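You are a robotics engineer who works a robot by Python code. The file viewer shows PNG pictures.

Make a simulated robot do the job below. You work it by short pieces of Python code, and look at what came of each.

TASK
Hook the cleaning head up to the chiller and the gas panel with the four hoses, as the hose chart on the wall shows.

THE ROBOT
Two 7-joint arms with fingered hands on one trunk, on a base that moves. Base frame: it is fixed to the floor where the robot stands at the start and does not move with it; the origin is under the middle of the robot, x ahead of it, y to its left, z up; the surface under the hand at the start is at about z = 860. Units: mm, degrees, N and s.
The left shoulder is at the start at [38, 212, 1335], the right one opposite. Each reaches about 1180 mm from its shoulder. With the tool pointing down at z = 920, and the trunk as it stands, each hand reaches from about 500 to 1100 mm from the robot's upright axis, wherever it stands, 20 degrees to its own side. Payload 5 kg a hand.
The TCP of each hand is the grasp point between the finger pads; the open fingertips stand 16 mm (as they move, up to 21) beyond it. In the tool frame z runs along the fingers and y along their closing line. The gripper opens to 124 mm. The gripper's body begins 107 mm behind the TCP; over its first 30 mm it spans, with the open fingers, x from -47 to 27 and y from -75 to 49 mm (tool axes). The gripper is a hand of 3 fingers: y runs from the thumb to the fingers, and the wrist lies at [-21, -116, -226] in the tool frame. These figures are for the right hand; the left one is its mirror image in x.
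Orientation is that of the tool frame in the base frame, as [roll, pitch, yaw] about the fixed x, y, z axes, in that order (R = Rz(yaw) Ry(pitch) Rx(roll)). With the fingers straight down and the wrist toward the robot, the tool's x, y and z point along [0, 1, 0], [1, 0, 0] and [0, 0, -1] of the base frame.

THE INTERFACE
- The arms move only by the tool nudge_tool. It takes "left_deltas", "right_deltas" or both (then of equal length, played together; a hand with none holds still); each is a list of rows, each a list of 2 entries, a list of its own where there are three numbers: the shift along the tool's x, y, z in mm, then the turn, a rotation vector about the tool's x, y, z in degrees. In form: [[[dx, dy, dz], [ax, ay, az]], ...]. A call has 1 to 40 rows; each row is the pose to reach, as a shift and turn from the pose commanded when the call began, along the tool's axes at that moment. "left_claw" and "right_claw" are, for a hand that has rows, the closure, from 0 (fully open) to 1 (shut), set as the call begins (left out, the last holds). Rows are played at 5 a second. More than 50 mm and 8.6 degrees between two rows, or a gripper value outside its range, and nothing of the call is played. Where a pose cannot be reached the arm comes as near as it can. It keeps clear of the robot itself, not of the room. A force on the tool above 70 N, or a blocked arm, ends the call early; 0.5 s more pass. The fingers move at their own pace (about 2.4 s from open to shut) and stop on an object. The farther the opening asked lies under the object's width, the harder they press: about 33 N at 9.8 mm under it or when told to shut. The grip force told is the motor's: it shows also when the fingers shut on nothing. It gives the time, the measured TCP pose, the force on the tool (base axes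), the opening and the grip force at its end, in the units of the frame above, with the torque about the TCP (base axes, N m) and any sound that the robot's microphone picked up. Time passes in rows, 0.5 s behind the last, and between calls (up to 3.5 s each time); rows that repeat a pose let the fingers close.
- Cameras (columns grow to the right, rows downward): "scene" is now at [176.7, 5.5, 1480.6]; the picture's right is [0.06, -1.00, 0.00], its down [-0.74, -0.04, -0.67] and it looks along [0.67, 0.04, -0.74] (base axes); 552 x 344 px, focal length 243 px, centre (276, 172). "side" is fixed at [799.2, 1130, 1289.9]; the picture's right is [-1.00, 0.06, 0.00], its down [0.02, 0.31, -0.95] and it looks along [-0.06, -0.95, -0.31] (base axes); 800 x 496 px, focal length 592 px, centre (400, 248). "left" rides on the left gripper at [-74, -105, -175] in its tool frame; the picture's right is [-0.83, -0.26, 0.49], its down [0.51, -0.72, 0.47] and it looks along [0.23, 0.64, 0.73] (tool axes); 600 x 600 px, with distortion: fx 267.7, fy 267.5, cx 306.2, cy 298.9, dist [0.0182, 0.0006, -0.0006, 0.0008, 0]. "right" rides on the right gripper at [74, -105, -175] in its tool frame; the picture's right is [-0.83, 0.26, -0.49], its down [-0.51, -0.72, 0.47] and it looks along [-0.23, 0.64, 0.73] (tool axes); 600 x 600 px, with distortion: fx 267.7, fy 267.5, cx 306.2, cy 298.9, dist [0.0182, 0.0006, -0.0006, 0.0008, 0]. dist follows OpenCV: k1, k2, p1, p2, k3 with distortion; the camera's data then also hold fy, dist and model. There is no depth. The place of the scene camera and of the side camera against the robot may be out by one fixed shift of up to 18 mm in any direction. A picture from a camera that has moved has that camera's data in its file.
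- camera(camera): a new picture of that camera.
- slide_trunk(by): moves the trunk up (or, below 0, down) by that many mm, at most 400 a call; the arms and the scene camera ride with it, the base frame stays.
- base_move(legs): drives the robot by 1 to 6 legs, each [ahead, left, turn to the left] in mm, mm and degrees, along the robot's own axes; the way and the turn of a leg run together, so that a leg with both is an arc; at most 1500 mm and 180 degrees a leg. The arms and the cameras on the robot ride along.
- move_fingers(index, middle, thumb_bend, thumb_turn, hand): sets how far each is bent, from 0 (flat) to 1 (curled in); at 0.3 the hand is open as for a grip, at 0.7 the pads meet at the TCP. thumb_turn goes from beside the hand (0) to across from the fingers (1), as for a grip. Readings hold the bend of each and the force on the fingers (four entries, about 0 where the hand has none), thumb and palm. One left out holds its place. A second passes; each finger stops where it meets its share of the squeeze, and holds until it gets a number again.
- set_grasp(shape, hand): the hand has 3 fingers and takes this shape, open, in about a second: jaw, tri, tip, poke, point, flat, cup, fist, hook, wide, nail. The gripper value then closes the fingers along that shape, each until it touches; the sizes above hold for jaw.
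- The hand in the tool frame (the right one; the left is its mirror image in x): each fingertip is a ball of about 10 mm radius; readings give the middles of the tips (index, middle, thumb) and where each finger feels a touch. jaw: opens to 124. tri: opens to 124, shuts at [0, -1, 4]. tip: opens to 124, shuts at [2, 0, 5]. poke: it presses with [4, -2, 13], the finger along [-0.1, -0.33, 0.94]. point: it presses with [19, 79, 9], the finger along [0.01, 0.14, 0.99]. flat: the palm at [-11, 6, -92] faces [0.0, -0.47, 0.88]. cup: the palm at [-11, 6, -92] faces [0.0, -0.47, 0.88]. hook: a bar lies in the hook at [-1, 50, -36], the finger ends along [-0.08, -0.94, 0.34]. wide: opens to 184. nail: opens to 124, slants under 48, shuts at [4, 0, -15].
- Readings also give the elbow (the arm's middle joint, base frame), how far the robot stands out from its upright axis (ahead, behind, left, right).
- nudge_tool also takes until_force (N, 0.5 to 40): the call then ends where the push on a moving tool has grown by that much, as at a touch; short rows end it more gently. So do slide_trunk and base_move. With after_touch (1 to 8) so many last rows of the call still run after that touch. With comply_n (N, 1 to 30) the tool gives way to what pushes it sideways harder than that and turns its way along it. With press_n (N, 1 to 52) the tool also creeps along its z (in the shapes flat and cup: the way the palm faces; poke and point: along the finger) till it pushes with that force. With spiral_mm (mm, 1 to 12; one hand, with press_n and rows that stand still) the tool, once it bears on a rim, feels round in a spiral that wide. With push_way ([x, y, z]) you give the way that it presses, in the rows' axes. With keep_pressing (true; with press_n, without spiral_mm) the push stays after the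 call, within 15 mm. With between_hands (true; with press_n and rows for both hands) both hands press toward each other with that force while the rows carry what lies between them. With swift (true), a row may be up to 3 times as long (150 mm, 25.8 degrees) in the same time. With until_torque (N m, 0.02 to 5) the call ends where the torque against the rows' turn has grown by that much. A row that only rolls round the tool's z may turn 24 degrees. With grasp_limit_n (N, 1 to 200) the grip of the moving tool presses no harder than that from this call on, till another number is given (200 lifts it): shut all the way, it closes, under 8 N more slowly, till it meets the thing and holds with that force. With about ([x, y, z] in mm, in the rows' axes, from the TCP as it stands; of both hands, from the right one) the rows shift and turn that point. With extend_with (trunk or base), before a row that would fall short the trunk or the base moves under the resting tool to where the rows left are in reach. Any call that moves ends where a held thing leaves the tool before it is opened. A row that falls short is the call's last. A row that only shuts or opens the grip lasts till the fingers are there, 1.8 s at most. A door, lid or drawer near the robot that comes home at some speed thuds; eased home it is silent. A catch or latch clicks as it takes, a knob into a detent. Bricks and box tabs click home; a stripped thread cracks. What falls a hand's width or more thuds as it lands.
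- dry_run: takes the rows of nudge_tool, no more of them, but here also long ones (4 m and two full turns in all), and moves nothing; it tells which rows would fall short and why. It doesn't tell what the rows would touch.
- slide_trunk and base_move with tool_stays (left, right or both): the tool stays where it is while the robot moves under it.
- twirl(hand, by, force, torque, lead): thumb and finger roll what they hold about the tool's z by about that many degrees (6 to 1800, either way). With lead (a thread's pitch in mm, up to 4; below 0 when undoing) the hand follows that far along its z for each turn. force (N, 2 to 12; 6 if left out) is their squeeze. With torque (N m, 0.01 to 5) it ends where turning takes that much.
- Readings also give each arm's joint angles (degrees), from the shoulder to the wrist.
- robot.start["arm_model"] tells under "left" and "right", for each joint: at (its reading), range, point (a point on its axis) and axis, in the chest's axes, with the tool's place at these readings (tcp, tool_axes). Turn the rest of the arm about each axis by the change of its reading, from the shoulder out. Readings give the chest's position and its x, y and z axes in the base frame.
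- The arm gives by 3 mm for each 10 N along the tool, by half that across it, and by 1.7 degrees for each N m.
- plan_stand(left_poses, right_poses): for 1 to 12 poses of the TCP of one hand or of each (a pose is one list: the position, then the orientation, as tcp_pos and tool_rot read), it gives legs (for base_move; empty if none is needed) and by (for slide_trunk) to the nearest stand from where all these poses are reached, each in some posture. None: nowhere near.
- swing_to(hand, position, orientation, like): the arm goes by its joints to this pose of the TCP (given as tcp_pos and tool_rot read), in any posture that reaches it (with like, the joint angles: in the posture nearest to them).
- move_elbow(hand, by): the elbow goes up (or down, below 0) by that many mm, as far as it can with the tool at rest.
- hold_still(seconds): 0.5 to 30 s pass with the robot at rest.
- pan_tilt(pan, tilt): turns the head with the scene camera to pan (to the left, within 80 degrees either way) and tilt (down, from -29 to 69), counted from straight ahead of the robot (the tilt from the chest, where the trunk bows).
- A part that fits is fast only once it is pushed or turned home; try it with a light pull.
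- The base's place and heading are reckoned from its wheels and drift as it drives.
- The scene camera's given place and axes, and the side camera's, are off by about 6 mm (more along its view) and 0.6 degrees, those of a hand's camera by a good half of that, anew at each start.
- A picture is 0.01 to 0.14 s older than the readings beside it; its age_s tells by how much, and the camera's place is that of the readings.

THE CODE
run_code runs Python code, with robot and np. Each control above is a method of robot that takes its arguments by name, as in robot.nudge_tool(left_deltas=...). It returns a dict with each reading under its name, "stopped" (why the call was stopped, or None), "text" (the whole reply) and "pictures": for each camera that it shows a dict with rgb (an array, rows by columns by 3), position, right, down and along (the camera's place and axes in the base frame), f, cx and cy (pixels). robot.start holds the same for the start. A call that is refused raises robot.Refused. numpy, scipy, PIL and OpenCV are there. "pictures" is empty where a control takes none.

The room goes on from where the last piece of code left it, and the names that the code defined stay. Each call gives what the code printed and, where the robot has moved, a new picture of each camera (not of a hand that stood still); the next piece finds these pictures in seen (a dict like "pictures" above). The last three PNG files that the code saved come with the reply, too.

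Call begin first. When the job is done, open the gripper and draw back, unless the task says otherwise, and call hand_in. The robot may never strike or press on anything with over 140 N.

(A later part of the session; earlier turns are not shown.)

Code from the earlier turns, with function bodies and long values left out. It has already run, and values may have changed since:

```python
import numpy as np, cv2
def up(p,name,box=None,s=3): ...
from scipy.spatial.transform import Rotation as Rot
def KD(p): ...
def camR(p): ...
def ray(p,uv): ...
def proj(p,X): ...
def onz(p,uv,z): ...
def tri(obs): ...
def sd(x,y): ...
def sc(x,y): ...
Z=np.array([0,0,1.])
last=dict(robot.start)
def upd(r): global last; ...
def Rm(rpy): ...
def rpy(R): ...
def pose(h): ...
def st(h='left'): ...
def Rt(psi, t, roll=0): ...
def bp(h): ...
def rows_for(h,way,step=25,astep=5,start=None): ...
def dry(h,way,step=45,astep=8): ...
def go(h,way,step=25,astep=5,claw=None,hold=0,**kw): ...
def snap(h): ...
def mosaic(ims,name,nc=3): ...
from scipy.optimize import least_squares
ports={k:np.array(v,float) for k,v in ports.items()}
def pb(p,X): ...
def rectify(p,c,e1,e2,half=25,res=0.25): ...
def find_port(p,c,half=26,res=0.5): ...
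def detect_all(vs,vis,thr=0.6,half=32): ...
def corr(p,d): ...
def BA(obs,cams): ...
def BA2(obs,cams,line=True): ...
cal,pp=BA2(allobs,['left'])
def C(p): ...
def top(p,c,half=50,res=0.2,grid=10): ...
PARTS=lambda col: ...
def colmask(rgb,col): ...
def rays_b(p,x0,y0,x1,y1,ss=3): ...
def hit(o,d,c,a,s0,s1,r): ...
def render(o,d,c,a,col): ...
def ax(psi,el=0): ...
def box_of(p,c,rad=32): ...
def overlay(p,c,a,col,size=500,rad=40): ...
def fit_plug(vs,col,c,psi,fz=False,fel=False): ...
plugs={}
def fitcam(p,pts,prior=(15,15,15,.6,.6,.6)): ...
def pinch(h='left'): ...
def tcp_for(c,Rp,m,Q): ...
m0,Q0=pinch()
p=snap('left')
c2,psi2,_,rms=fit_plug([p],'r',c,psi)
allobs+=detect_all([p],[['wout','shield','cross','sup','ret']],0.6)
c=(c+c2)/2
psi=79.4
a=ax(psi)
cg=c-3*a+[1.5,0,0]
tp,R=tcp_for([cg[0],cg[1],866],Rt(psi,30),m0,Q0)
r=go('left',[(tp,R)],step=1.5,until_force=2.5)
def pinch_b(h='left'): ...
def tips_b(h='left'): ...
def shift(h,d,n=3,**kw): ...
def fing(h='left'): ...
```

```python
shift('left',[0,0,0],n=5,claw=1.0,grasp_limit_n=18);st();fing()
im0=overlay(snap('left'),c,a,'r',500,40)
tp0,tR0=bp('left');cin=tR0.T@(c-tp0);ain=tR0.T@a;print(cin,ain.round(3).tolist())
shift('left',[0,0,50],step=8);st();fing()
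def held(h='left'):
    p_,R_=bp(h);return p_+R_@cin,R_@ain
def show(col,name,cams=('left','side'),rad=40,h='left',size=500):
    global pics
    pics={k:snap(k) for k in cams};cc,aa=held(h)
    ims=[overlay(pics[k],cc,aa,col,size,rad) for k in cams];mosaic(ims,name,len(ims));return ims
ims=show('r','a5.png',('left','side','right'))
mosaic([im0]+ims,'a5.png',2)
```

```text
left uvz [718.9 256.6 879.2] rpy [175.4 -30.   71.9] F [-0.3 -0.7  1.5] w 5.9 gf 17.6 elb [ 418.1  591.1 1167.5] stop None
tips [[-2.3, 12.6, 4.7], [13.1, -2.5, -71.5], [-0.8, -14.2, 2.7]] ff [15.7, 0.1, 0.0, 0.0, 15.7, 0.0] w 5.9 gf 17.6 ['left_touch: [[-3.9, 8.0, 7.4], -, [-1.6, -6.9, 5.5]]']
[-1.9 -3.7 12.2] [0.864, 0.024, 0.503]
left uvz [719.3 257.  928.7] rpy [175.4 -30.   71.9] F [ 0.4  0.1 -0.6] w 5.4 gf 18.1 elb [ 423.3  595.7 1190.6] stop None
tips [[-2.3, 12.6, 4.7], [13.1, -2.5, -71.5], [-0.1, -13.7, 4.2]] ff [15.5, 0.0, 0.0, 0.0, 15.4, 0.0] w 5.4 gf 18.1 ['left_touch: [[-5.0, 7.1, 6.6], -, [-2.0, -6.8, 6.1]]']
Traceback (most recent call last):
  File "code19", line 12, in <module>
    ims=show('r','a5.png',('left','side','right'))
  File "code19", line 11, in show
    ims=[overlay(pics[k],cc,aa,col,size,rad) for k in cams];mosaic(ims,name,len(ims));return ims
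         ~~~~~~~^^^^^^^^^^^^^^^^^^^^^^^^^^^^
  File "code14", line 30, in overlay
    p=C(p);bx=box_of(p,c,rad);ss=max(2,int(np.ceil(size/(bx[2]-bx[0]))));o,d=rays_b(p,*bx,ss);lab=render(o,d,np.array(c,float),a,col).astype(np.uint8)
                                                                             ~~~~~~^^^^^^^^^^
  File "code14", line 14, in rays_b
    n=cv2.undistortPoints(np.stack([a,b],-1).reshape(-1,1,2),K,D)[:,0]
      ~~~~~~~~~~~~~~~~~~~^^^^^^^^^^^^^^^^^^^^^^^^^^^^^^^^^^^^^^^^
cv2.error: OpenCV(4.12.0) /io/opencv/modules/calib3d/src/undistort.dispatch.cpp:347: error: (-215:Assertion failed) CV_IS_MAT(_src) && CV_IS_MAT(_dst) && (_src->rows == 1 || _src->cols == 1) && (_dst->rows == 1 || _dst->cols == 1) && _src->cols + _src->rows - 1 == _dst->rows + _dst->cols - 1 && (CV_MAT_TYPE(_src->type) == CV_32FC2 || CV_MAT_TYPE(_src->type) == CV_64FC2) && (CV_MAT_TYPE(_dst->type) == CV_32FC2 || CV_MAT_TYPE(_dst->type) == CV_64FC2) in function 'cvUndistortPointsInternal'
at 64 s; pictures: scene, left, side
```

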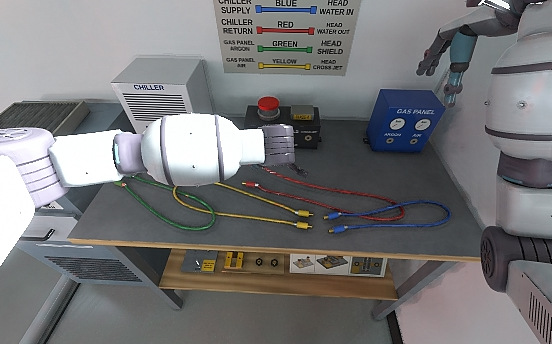

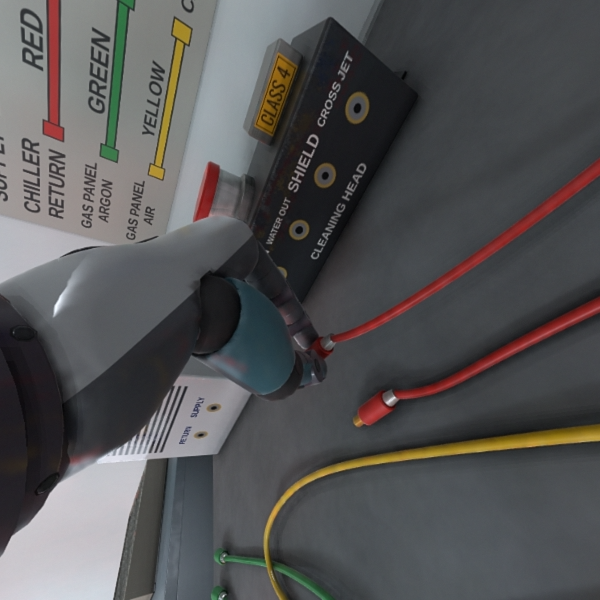

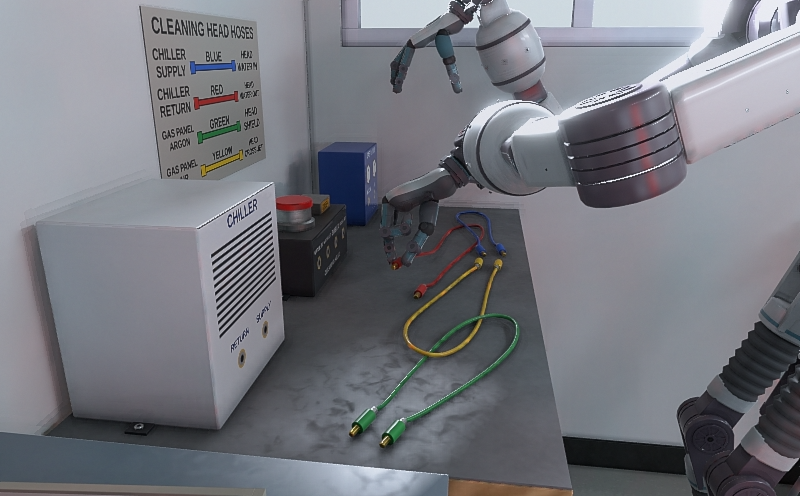

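```python
def raw(p,c,size=500,rad=40):
    p=C(p);bx=box_of(p,c,rad);im=p['rgb'][bx[1]:bx[3],bx[0]:bx[2]]
    im=(255*(im/255.)**0.7).astype(np.uint8)
    return cv2.resize(im,(size,size),interpolation=cv2.INTER_CUBIC)
def show(col,name,cams=('left','side'),rad=32,h='left',size=500,new=True):
    global pics
    if new: pics={k:snap(k) for k in cams}
    cc,aa=held(h)
    ims=[overlay(pics[k],cc,aa,col,size,rad) for k in cams]+[raw(pics[k],cc,size,rad) for k in cams];mosaic(ims,name,len(cams))
    print({k:box_of(C(pics[k]),cc,rad) for k in cams})
show('r','a5.png',size=600)
```

```text
{'left': (264, 307, 364, 407), 'side': (375, 238, 423, 286)}
at 64 s; pictures: a5.png
```

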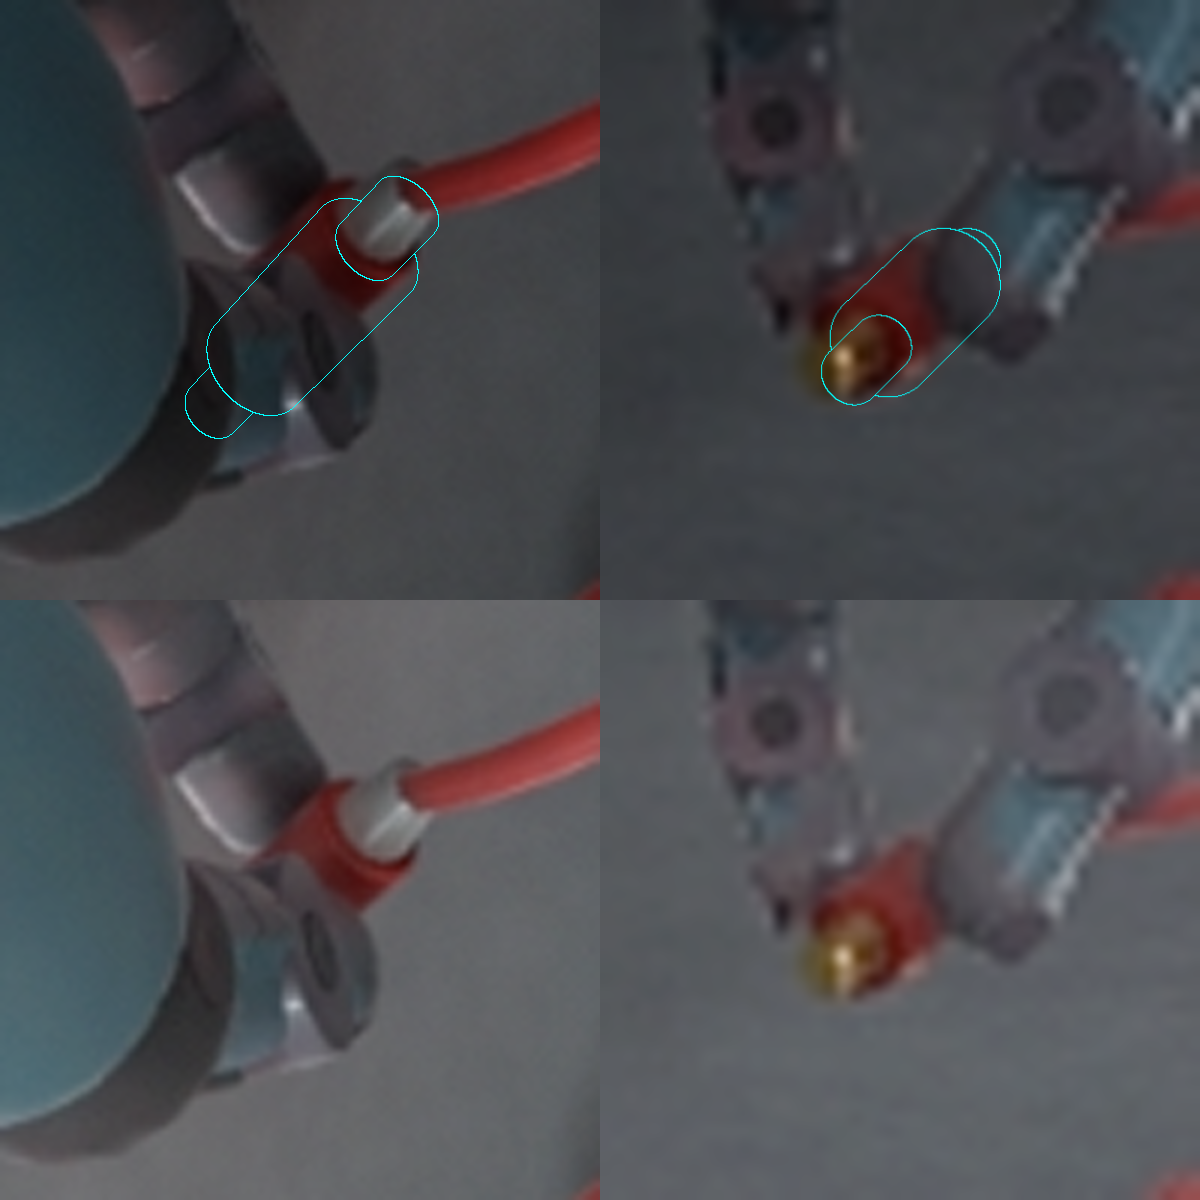

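```python
allobs+=detect_all([pics['left']],[['wout','shield','cross']],0.6)
cl,pp=BA2(allobs,['left']);cal['left']=cl['left']
for n in ports: ports[n]=pp[n].copy()
hobs=[]
def click(cam,s,xy,rad=32,size=600,h='left'):
    cc,aa=held(h);p=C(pics[cam]);bx=box_of(p,cc,rad)
    uv=np.array([bx[0]+(xy[0]%size+.5)*(bx[2]-bx[0])/size-.5,bx[1]+(xy[1]%size+.5)*(bx[3]-bx[1])/size-.5])
    hobs.append((p,bp(h),s,uv))
def fit_held(pc=3,pa=6):
    global cin,ain
    e1=np.cross(ain,[0,1,0.]);e1/=np.linalg.norm(e1);e2=np.cross(ain,e1)
    def un(x):
        a_=ain+np.radians(x[3])*e1+np.radians(x[4])*e2;return cin+x[:3],a_/np.linalg.norm(a_)
    def f(x):
        c_,a_=un(x);return np.concatenate([(pb(p,tp+tR@(c_+s*a_))-uv)/0.4 for p,(tp,tR),s,uv in hobs]+[x[:3]/pc,x[3:]/pa])
    s=least_squares(f,np.zeros(5));cin,ain=un(s.x);print('change',s.x,'res',(f(s.x)[:-5]*.4),'cin',cin,'ain',ain.round(3).tolist())
click('side',28.5,(836,367));click('left',-25,(410,191));click('left',-15,(366,231))
fit_held()
show('r','a5.png',size=600,new=False)
NIN=np.array([1,0.007,0]);NIN/=np.linalg.norm(NIN)
def tool_for_plug(tip,adir=None,roll=0,h='left',sgn=1):
    # tool pose that puts the held plug's nose tip at 'tip' with its axis along adir
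    adir=NIN if adir is None else np.array(adir,float)
    y=np.array([0,1.,0]);y=y-ain*(y@ain);y/=np.linalg.norm(y);Fi=np.array([ain,y,np.cross(ain,y)]).T
    yw=sgn*np.cross(adir,Z);yw/=np.linalg.norm(yw);yw=Rot.from_rotvec(adir*np.radians(roll)).apply(yw);Fw=np.array([adir,yw,np.cross(adir,yw)]).T
    R=Fw@Fi.T;return np.array(tip,float)-R@(cin+28.5*ain),R
def tip_now(h='left'):
    cc,aa=held(h);return cc+28.5*aa,aa
T=tool_for_plug(ports['wout']-25*NIN)
print(T[0],rpy(T[1]),dry('left',[T]))
```

```text
wout [298.8 229.7] [867.2 206.5 914.1] 0.97
shield [324.7 175.3] [867.6 143.3 913.5] 0.98
cross [356.9 107.9] [867.9  80.  912.8] 0.99
rms px 0.04 max 0.12 view dev [0.14, 0.08, 0.21, 0.03, 0.07, 0.07]
left [-2.54, 2.36, -1.76, -0.16, 0.26, -0.47] [0.94, 0.99, 0.96, 0.1, 0.11, 0.09]
air [ 871.2 -293.9  914. ] [1.7 1.8 1.1]
argon [ 870.6 -210.   913.9] [1.5 1.4 1.2]
cross [868.1  81.9 914.1] [0.9 0.8 1.1]
ret [864.  639.2 914. ] [0.8 0.7 1.1]
shield [867.7 145.8 914. ] [0.8 0.8 1.1]
sup [864.8 555.4 913.9] [0.7 0.7 1.1]
win [866.8 273.6 914. ] [0.7 0.7 1.1]
wout [867.3 209.6 913.9] [0.7 0.8 1.1]
change [-1.2  2.1 -0.3 -1.3 -1. ] res [-1.2 -0.7  1.  -2.6  0.9 -2.6] cin [-3.1 -1.6 11.8] ain [0.875, 0.043, 0.482]
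{'left': (265, 304, 365, 404), 'side': (374, 238, 422, 286)}
[810.9 207.5 925.8] [180.  -28.9   2.8] every row is in reach
left fingertips at the last pose, as now bent (base frame): [[834.0, 33.0, 920.0], [814.0, 52.0, 994.0], [840.0, 59.0, 922.0]]
at 64 s; pictures: scene, side, a.png, a5.png
```

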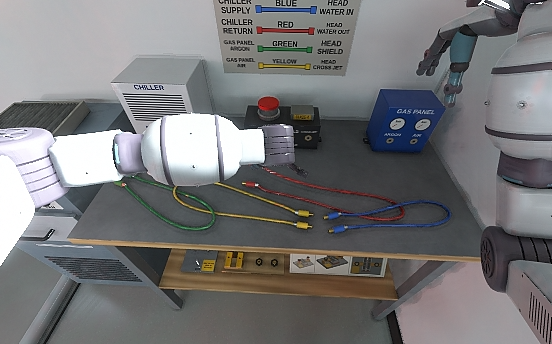

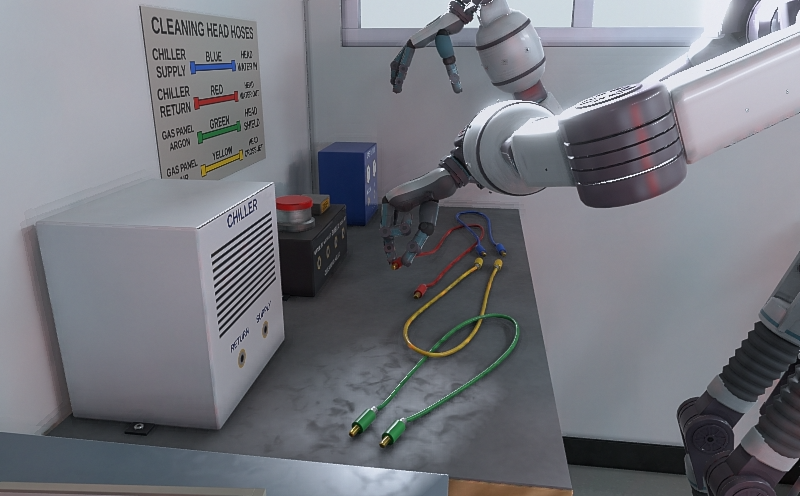

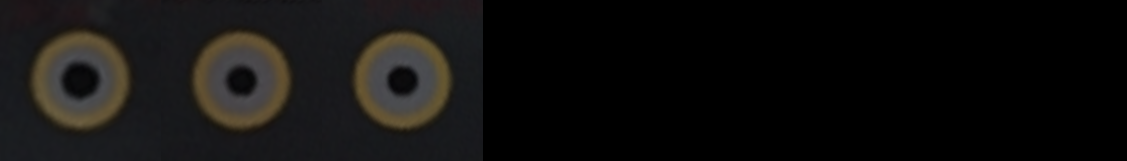

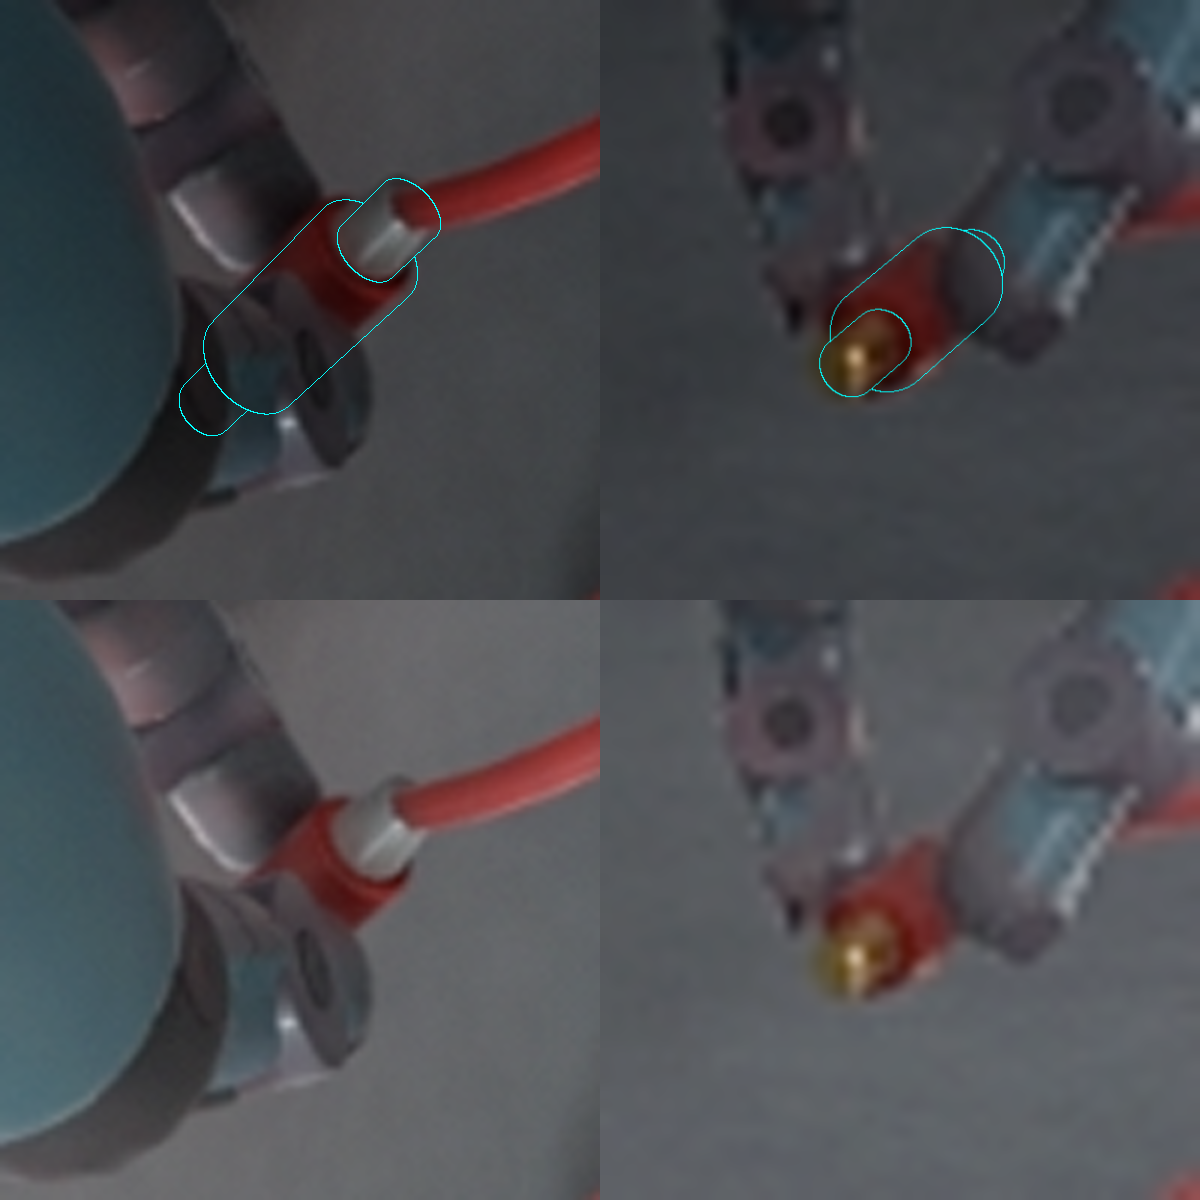

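```python
def settle(h,T,tol=0.6,n=3):
    for i in range(n):
        p_,R_=bp(h);e=np.linalg.norm(T[0]-p_);ea=np.degrees(Rot.from_matrix(R_.T@T[1]).magnitude())
        if e<tol and ea<0.5:break
        go(h,[T],hold=2)
    p_,R_=bp(h);print('err',p_-T[0],round(np.degrees(Rot.from_matrix(R_.T@T[1]).magnitude()),2))
T1=tool_for_plug(ports['wout']-70*NIN+[0,10,8])
go('left',[T1,T],step=12,astep=4,hold=2);settle('left',T);st();fing()
print(tip_now()[0]-ports['wout'])
show('r','a6.png',('left','side','scene'),size=500)
```

```text
STOPPED stopped in row 22 (left hand): the held thing left the tool; the commanded pose is now the measured one
err [-0.4 -0.9  0.4] 0.23
left uvz [810.5 206.7 926.2] rpy [-179.8  -28.9   -8.6] F [-0.5 -1.1 -0.5] w 0.0 gf 18.1 elb [ 438.8  613.4 1315.3] stop None
tips [[-3.6, 4.7, 3.1], [13.8, -2.9, -70.8], [6.0, -5.3, 1.5]] ff [0.1, 0.0, 0.0, 0.1, 0.0, 0.0] w 0.0 gf 18.1 []
[-25.4  -1.1   0.4]
{'left': (264, 306, 364, 406), 'side': (331, 229, 377, 275), 'scene': (256, 130, 284, 158)}
at 72 s; pictures: scene, left, side, a6.png
```

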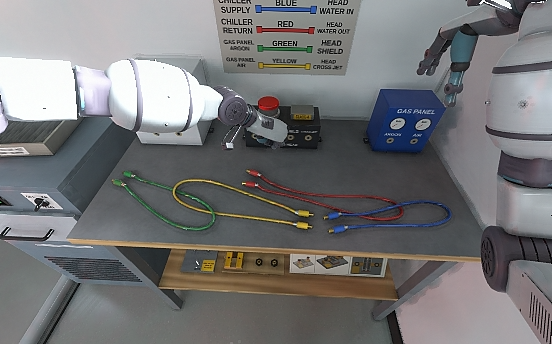

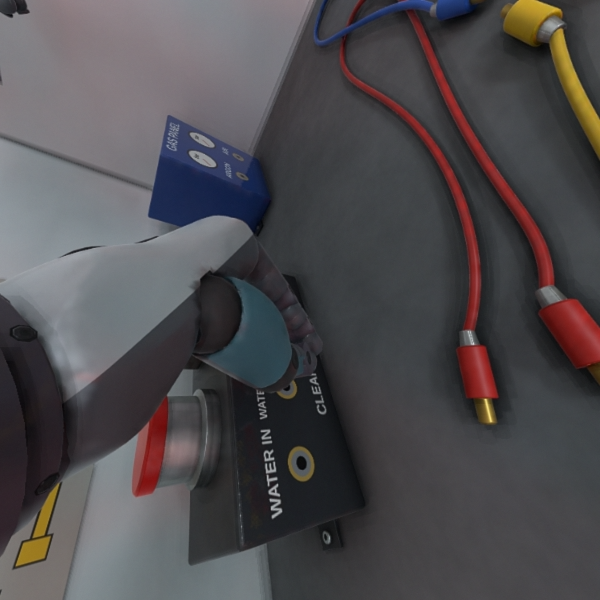

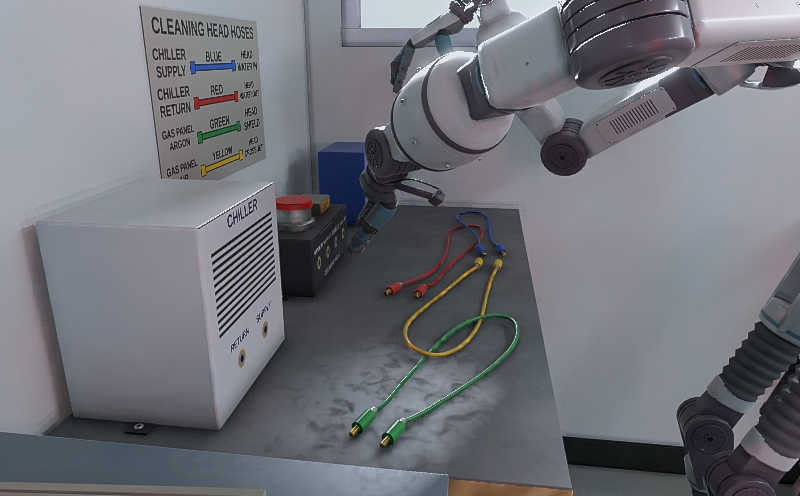

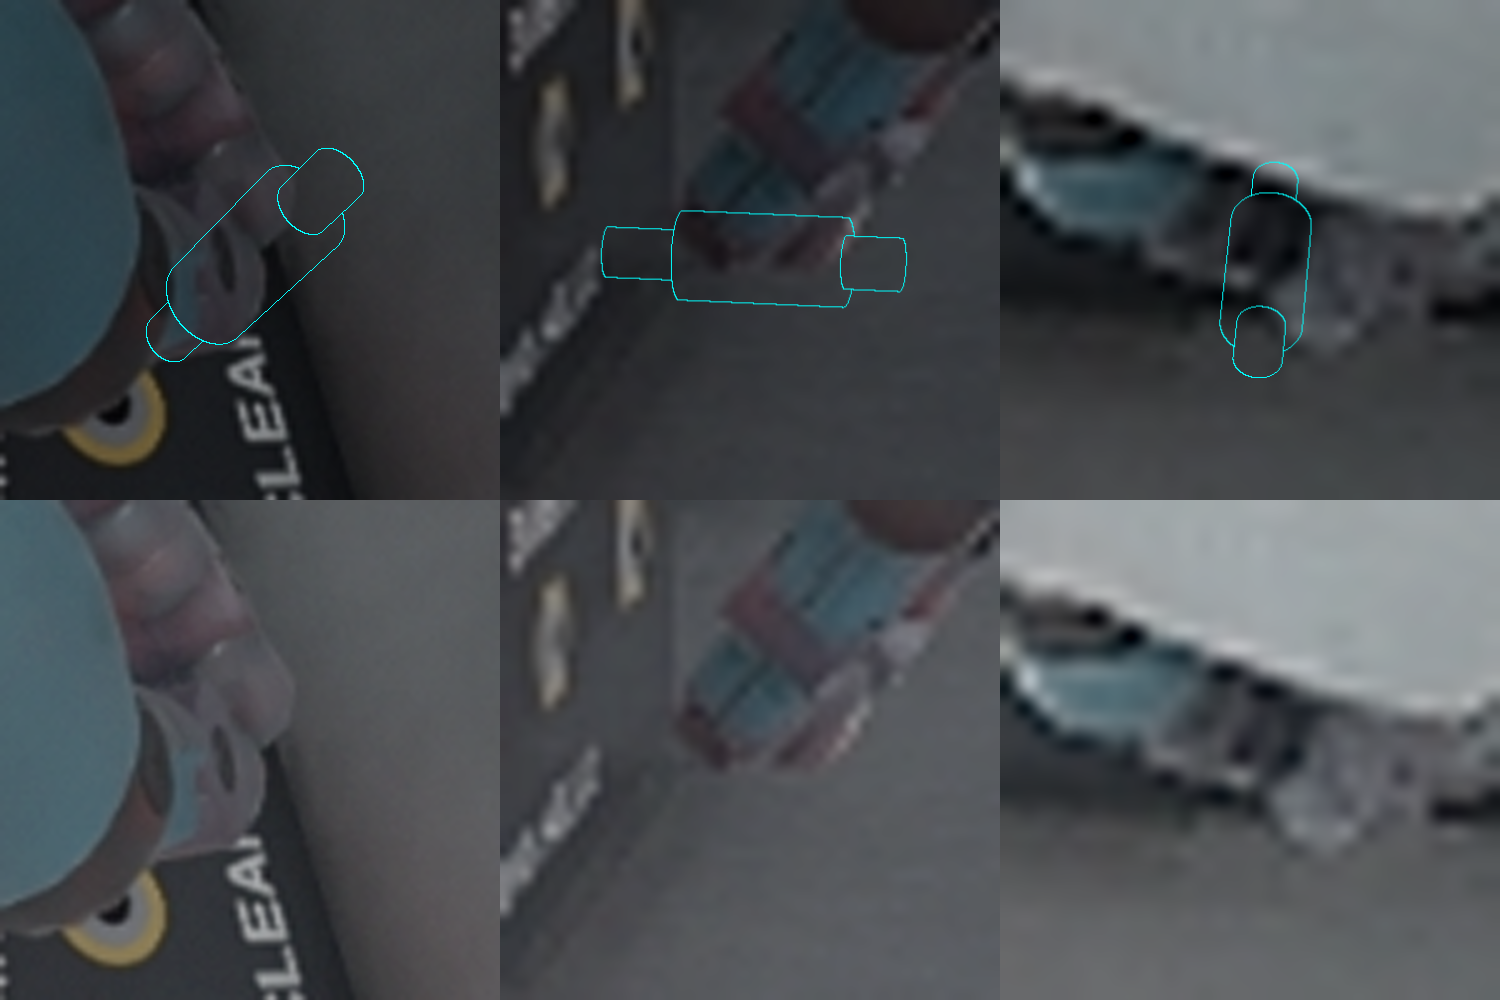

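```python
go('left',[((760,230,990),Rt(10,25)),((700,560,1040),Rt(90,0))],claw=0.6,hold=1)
upd(robot.set_grasp(shape='nail',hand='left'));fing()
ims=[]
for cl_ in (0.55,0.7,0.8,0.87,0.93,1.0):
    shift('left',[0,0,0],n=6,claw=cl_,grasp_limit_n=10);print(cl_);fing()
    p=snap('side');ims.append(rectify(C(p),bp('left')[0]+[0,0,15],[-1,0,0],[0,0,-1],60,0.25))
    ims[-1]=(255*(ims[-1]/255.)**0.7).astype(np.uint8)
mosaic(ims,'a7.png',3)
```

```text
tips [[-0.3, 70.7, 2.4], [13.4, -4.3, -56.4], [-1.2, -71.2, 3.0]] ff [0.0, 0.0, 0.0, 0.0, 0.0, 0.0] w 110.9 gf 0.0 []
0.55
tips [[-2.1, 37.4, -8.8], [13.4, -4.3, -56.4], [-1.2, -38.3, -9.2]] ff [0.0, 0.1, 0.0, 0.1, 0.1, 0.0] w 55.1 gf 0.0 []
0.7
tips [[-3.4, 28.1, -14.8], [12.7, -3.7, -56.1], [-2.9, -29.7, -17.4]] ff [0.0, 0.0, 0.1, 0.1, 0.0, 0.0] w 37.7 gf 0.0 []
0.8
tips [[-5.0, 22.7, -14.3], [12.8, -4.3, -57.2], [-3.5, -23.7, -16.3]] ff [0.0, 0.0, 0.0, 0.1, 0.1, 0.1] w 25.5 gf 0.1 []
0.87
tips [[-4.6, 18.1, -14.6], [12.8, -4.3, -57.2], [-3.2, -18.8, -15.8]] ff [0.0, 0.1, 0.1, 0.0, 0.0, 0.0] w 15.3 gf 0.0 []
0.93
tips [[-6.7, 13.4, -14.2], [12.7, -4.5, -56.4], [-3.3, -14.9, -15.9]] ff [0.0, 0.0, 0.0, 0.0, 0.1, 0.0] w 7.9 gf 0.1 []
1.0
tips [[-7.3, 7.4, -14.4], [13.1, -3.6, -70.8], [-2.8, -7.5, -16.7]] ff [0.0, 0.0, 0.0, 0.0, 0.1, 0.0] w 0.0 gf 9.9 []
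at 91 s; pictures: scene, left, side, a7.png
```

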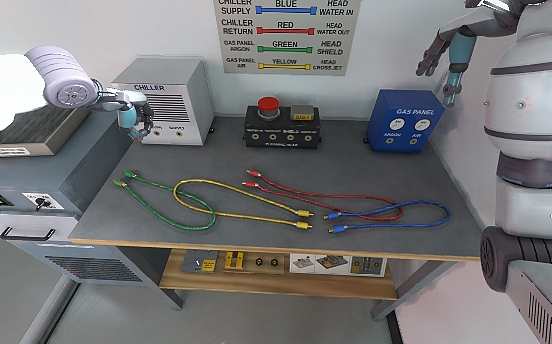

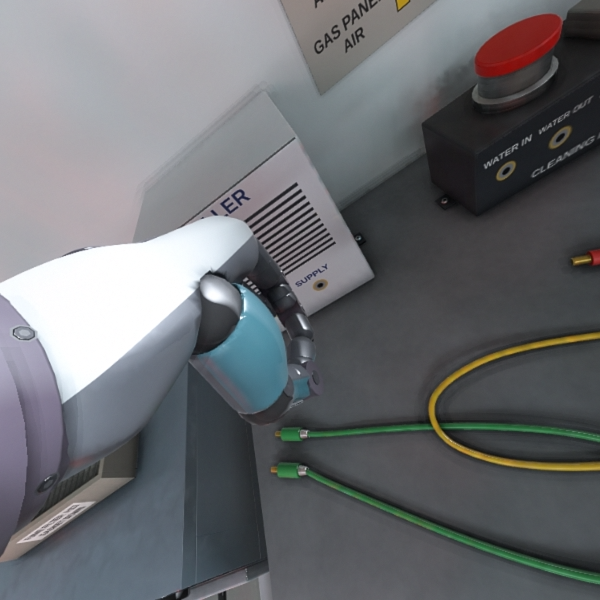

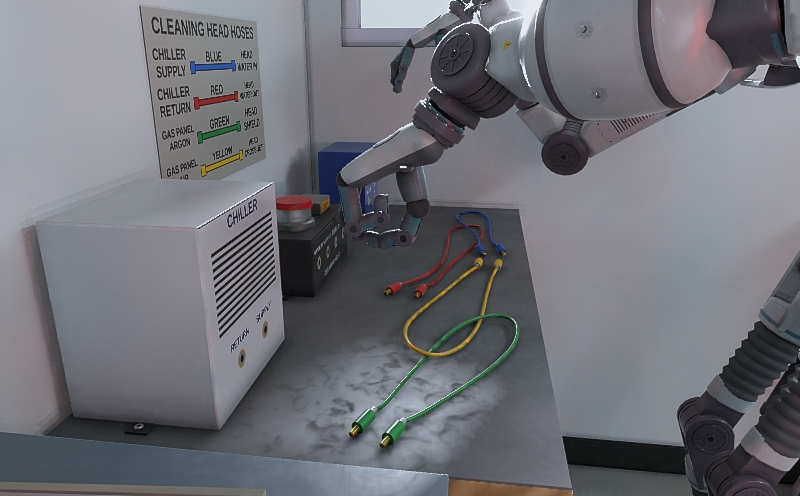

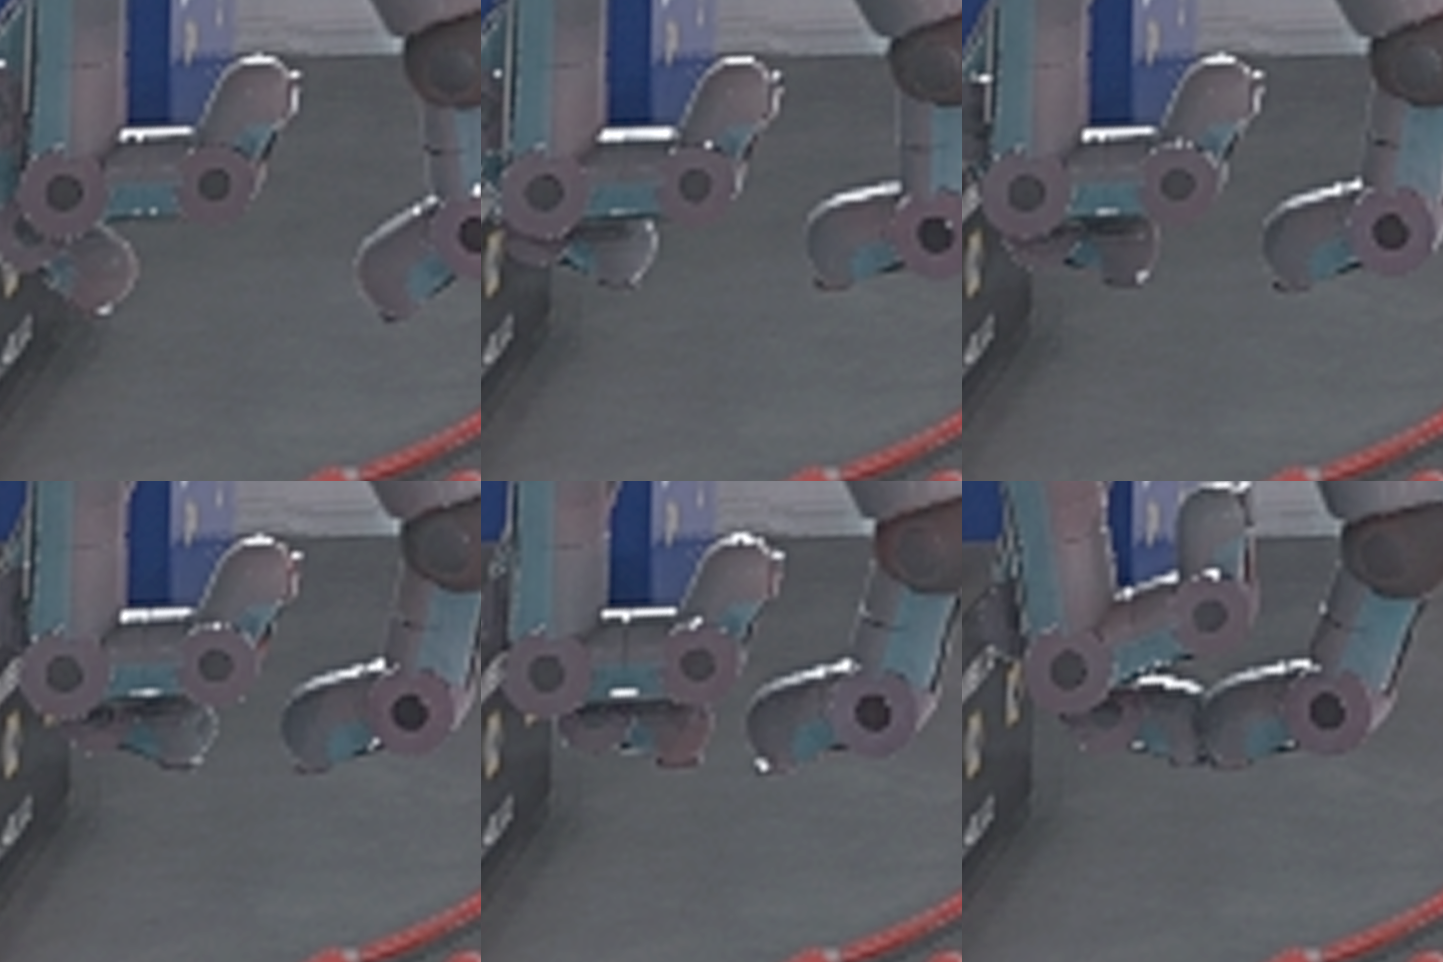

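```python
import re,ast
def touches(h='left'):
    l=[l for l in last['text'].split('\n') if l.startswith(h+'_touch')]
    if not l: return [None]*3
    return ast.literal_eval(re.sub(r'-(?=[,\]])','None',l[0].split(':',1)[1].strip()))
def probe(shape,claw,t,roll,uv=(760,420),psi=60):
    if last['left_shape']!=shape: upd(robot.set_grasp(shape=shape,hand='left'))
    shift('left',[0,0,0],n=6,claw=claw)
    m,Q=pinch();tp,R=tcp_for([*uv,888],Rt(psi,t,roll),m,Q)
    go('left',[(tp,R)],step=20,hold=2)
    rows=rows_for('left',[(tp-[0,0,24],R)],1.2)
    upd(robot.nudge_tool(left_deltas=rows,until_force=2.5))
    p_,R_=bp('left');tc=touches();tb=tips_b()
    print(shape,t,roll,'centres z',tb[[0,2],2],'touch',[None if x is None else ((p_+R_@np.array(x))[2].round(1),(np.array(x)-last['left_fingertips'][i]).round(1).tolist()) for i,x in enumerate(tc)],last['left_finger forces'],last['left_contact_force'])
    shift('left',[0,0,25],n=0)
go('left',[((760,420,950),Rt(60,15))],claw=0.87)
probe('nail',0.87,15,8);probe('nail',0.87,15,-8);probe('nail',0.87,28,8);probe('nail',0.87,28,-8)
shift('left',[0,0,30],n=0)
probe('tip',0.9,30,15);probe('tip',0.9,30,-10);probe('tip',0.9,45,15);probe('tip',0.9,45,-10)
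```

```text
nail 15 8 centres z [870.5 875.6] touch [(np.float64(859.7), [-5.6, -5.8, 10.1]), None, None] [0.7, 0.0, 0.0, 0.0, 0.0, 0.1] [0.4, -0.2, 0.5]
nail 15 -8 centres z [875.1 870.7] touch [None, None, (np.float64(858.8), [-5.8, -3.0, 10.4])] [0.0, 0.1, 0.0, 0.0, 0.4, 0.0] [0.5, -0.3, 1.6]
nail 28 8 centres z [871.6 876.7] touch [(np.float64(860.5), [-5.3, -5.9, 10.0]), None, None] [0.8, 0.1, 0.0, 0.0, 0.0, 0.1] [0.1, 0.6, 0.5]
nail 28 -8 centres z [877.  870.9] touch [None, None, (np.float64(859.6), [-5.8, -4.1, 9.0])] [0.0, 0.1, 0.1, 0.0, 1.5, 0.1] [1.2, 0.5, 1.3]
tip 30 15 centres z [871.8 880.7] touch [(np.float64(860.4), [-2.2, 2.0, 11.7]), None, None] [1.3, 0.0, 0.1, 0.0, 0.0, 0.1] [-1.0, -0.3, 1.7]
tip 30 -10 centres z [879.8 873.7] touch [None, None, (np.float64(860.2), [-4.2, -5.2, 12.0])] [0.0, 0.0, 0.0, 0.0, 1.7, 0.1] [0.4, 1.0, 2.6]
tip 45 15 centres z [871.2 878.7] touch [(np.float64(859.9), [-3.6, 3.0, 11.9]), None, None] [0.5, 0.0, 0.0, 0.0, 0.1, 0.0] [0.1, -0.3, 1.3]
tip 45 -10 centres z [876.7 872.8] touch [None, None, (np.float64(859.5), [-5.1, -4.0, 12.8])] [0.0, 0.0, 0.1, 0.1, 0.9, 0.0] [0.2, 0.4, 1.1]
at 158 s; pictures: scene, left, side
```

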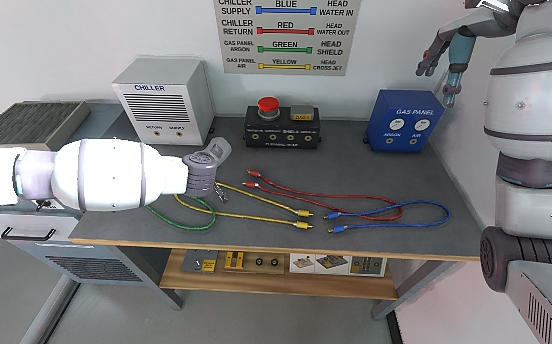

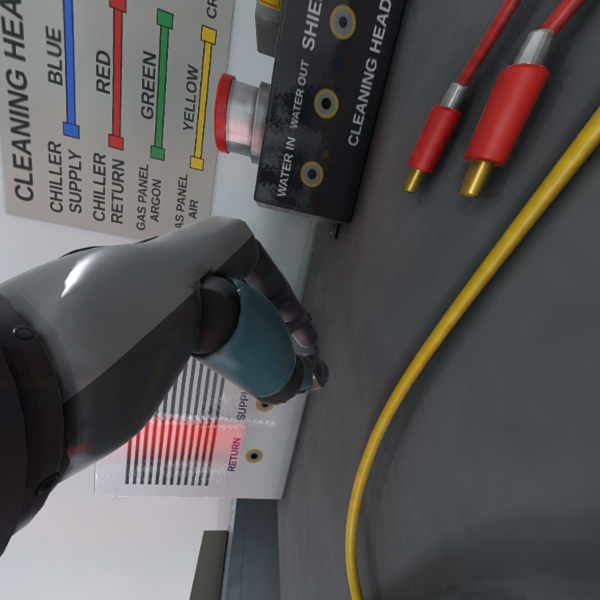

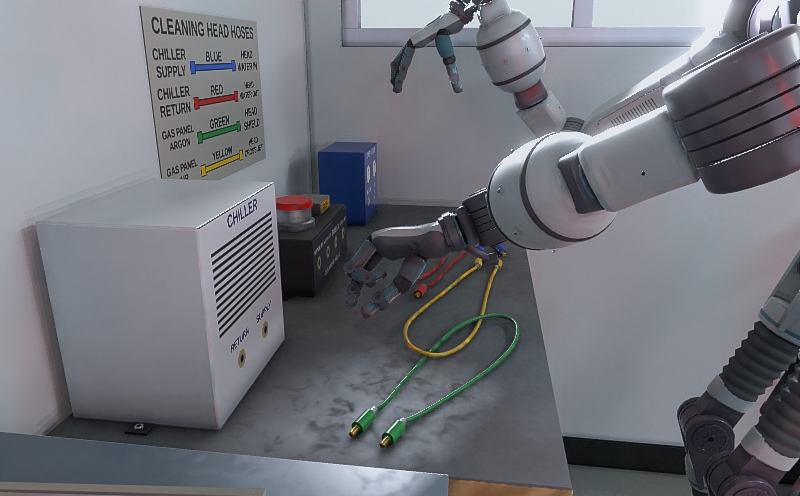

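```python
def above(col,c,psi,t=30,roll=0,claw=0.8,hgt=55,via=None,h='left',sgn=1,name='b1.png'):
    global m0,Q0
    m0,Q0=pinch(h)
    T=tcp_for([c[0],c[1],868+hgt],Rt(psi if sgn>0 else psi+180,t*sgn,roll),m0,Q0)
    way=(via or [])+[(T[0]+[0,0,50],T[1]),T]
    tx=dry(h,way).split('\n')[0]
    if 'every row' not in tx: print(tx);return None
    go(h,way,step=35,astep=7,claw=claw,hold=3);st(h)
    p=snap(h);c2,psi2,_,rms=fit_plug([p],col,[c[0],c[1],868],psi);print('plug',c2,round(psi2,1),round(rms,3))
    mosaic([overlay(p,c2,ax(psi2),col,500,60),top(p,c2,50)[:500,:500]],name,2)
    return c2,psi2
c,psi,_,rms=fit_plug([seen['left']|{'name':'left'}],'r',(735,265,868),75);print(c,psi,rms)
c,psi=above('r',c,psi,claw=0.8,via=[(bp('left')[0]+[0,0,60],None)])
```

```text
[726.5 264.7 868. ] 67.4390472804518 0.0748319131774145
left uvz [726.2 263.5 931.3] rpy [172.4 -29.2  63.3] F [-0.2 -0.6 -0.4] w 21.7 gf 0.1 elb [ 418.4  621.5 1240.7] stop None
plug [727.1 264.9 868. ] 68.5 0.208
at 160 s; pictures: scene, left, side, b1.png
```

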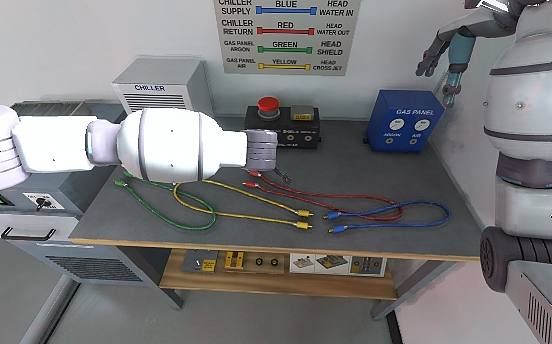

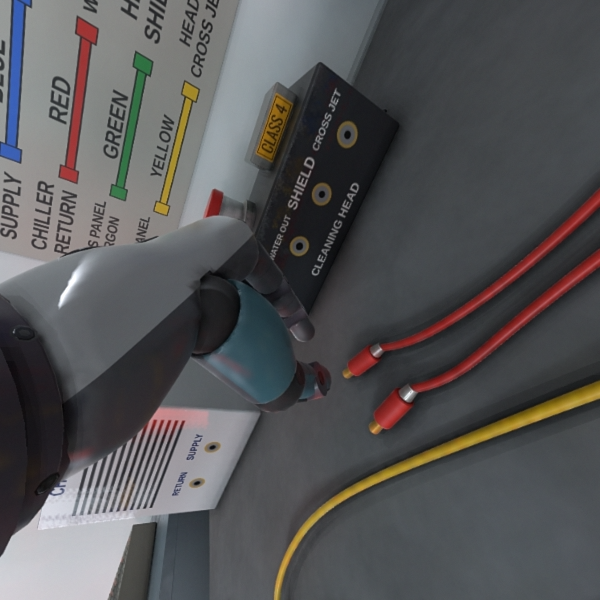

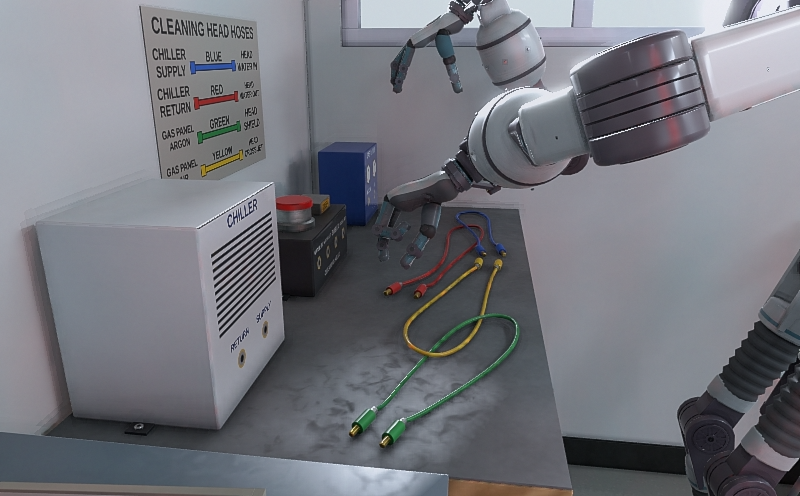

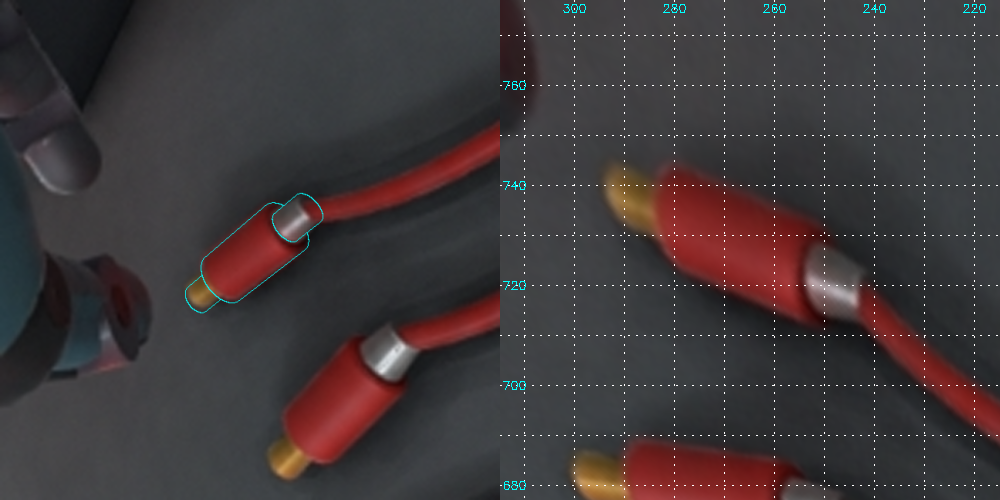

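```python
def frame_from(fi,ft):
    fi=np.array(fi,float);ft=np.array(ft,float);m=(fi+ft)/2;y=fi-ft;y/=np.linalg.norm(y)
    x=np.cross(y,[0,0,1.]);x/=np.linalg.norm(x);return m,np.array([x,y,np.cross(x,y)]).T
mT,QT=frame_from([-2.3,12.6,4.7],[-0.3,-15.1,2.7]);mT=mT+[0,1.2,0]
def descend(c,psi,m,Q,t=30,roll=4,back=4,claw=0.85,h='left',sgn=1,press=5,lat=0):
    a_=ax(psi);cg=np.array(c)-back*a_+lat*np.cross(Z,a_);Rp=Rt(psi if sgn>0 else psi+180,t*sgn,roll)
    T=tcp_for([cg[0],cg[1],892],Rp,m,Q);go(h,[T],step=15,claw=claw,hold=3);settle(h,T,0.7,2)
    T=tcp_for([cg[0],cg[1],877],Rp,m,Q);go(h,[T],step=4,hold=2,until_force=3);
    if not last['stopped']: settle(h,T,0.7,2)
    shift(h,[0,0,0],n=12,press_n=press,way=[0,0,-1]);st(h);fing(h);print(tips_b(h)[[0,2]])
descend(c,psi,mT,QT)
shift('left',[0,0,0],n=8,claw=1.0,grasp_limit_n=10,press_n=5,way=[0,0,-1]);st();fing();print(tips_b()[[0,2]])
def take(c,psi,h='left'):
    global cin,ain,hobs
    tp0,tR0=bp(h);cin=tR0.T@(np.array([c[0],c[1],868.])-tp0);ain=tR0.T@ax(psi);hobs=[];print('cin',cin,ain.round(3).tolist())
take(c,psi)
shift('left',[0,0,14],step=4);st();fing()
show('r','b2.png',size=500)
```

```text
err [0.7 0.3 0.6] 0.54
err [-0.1 -0.6 -0.1] 0.37
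left uvz [724.7 260.1 876.8] rpy [178.2 -30.2  59.5] F [-0.5  1.   4.1] w 19.5 gf 7.1 elb [ 427.7  604.  1217.4] stop None
tips [[-1.4, 19.3, 5.5], [13.8, -4.4, -56.8], [0.5, -20.1, 3.3]] ff [0.9, 0.0, 0.0, 0.0, 3.3, 0.0] w 19.5 gf 7.1 ['left_touch: [[-5.7, 21.7, 17.0], -, [-4.7, -24.2, 15.7]]']
[[743.5 254.9 871.9]
 [706.6 269.  873.7]]
left uvz [725.2 259.9 876.4] rpy [178.2 -30.2  59.6] F [1.6 0.5 6. ] w 16.1 gf 9.7 elb [ 424.4  603.5 1219.3] stop None
tips [[-2.9, 14.9, 3.6], [12.2, -2.8, -70.5], [-0.3, -14.2, 1.7]] ff [10.7, 0.0, 0.0, 0.1, 6.5, 0.0] w 16.1 gf 9.7 ['left_touch: [[-5.1, 13.0, 10.5], -, [-1.2, -6.2, 5.2]]']
[[739.1 254.1 872.2]
 [712.1 265.3 874.4]]
cin [ 0.3 -0.2  9.9] [0.864, 0.024, 0.504]
STOPPED stopped in row 5 (left hand): the held thing left the tool; the commanded pose is now the measured one
left uvz [725.6 260.  889.2] rpy [178.5 -30.   59.4] F [ 0.5  0.4 -0.8] w 3.9 gf 0.0 elb [ 425.9  606.9 1223.5] stop stopped in row 5 (left hand): the held thing left the tool; the commanded pose is now the measured one
tips [[-2.9, 12.7, 6.7], [12.0, -4.6, -57.4], [0.3, -10.3, 3.8]] ff [0.0, 0.0, 0.1, 0.0, 0.0, 0.0] w 3.9 gf 0.0 []
{'left': (258, 305, 358, 405), 'side': (370, 257, 418, 305)}
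at 172 s; pictures: scene, left, side, b2.png
```

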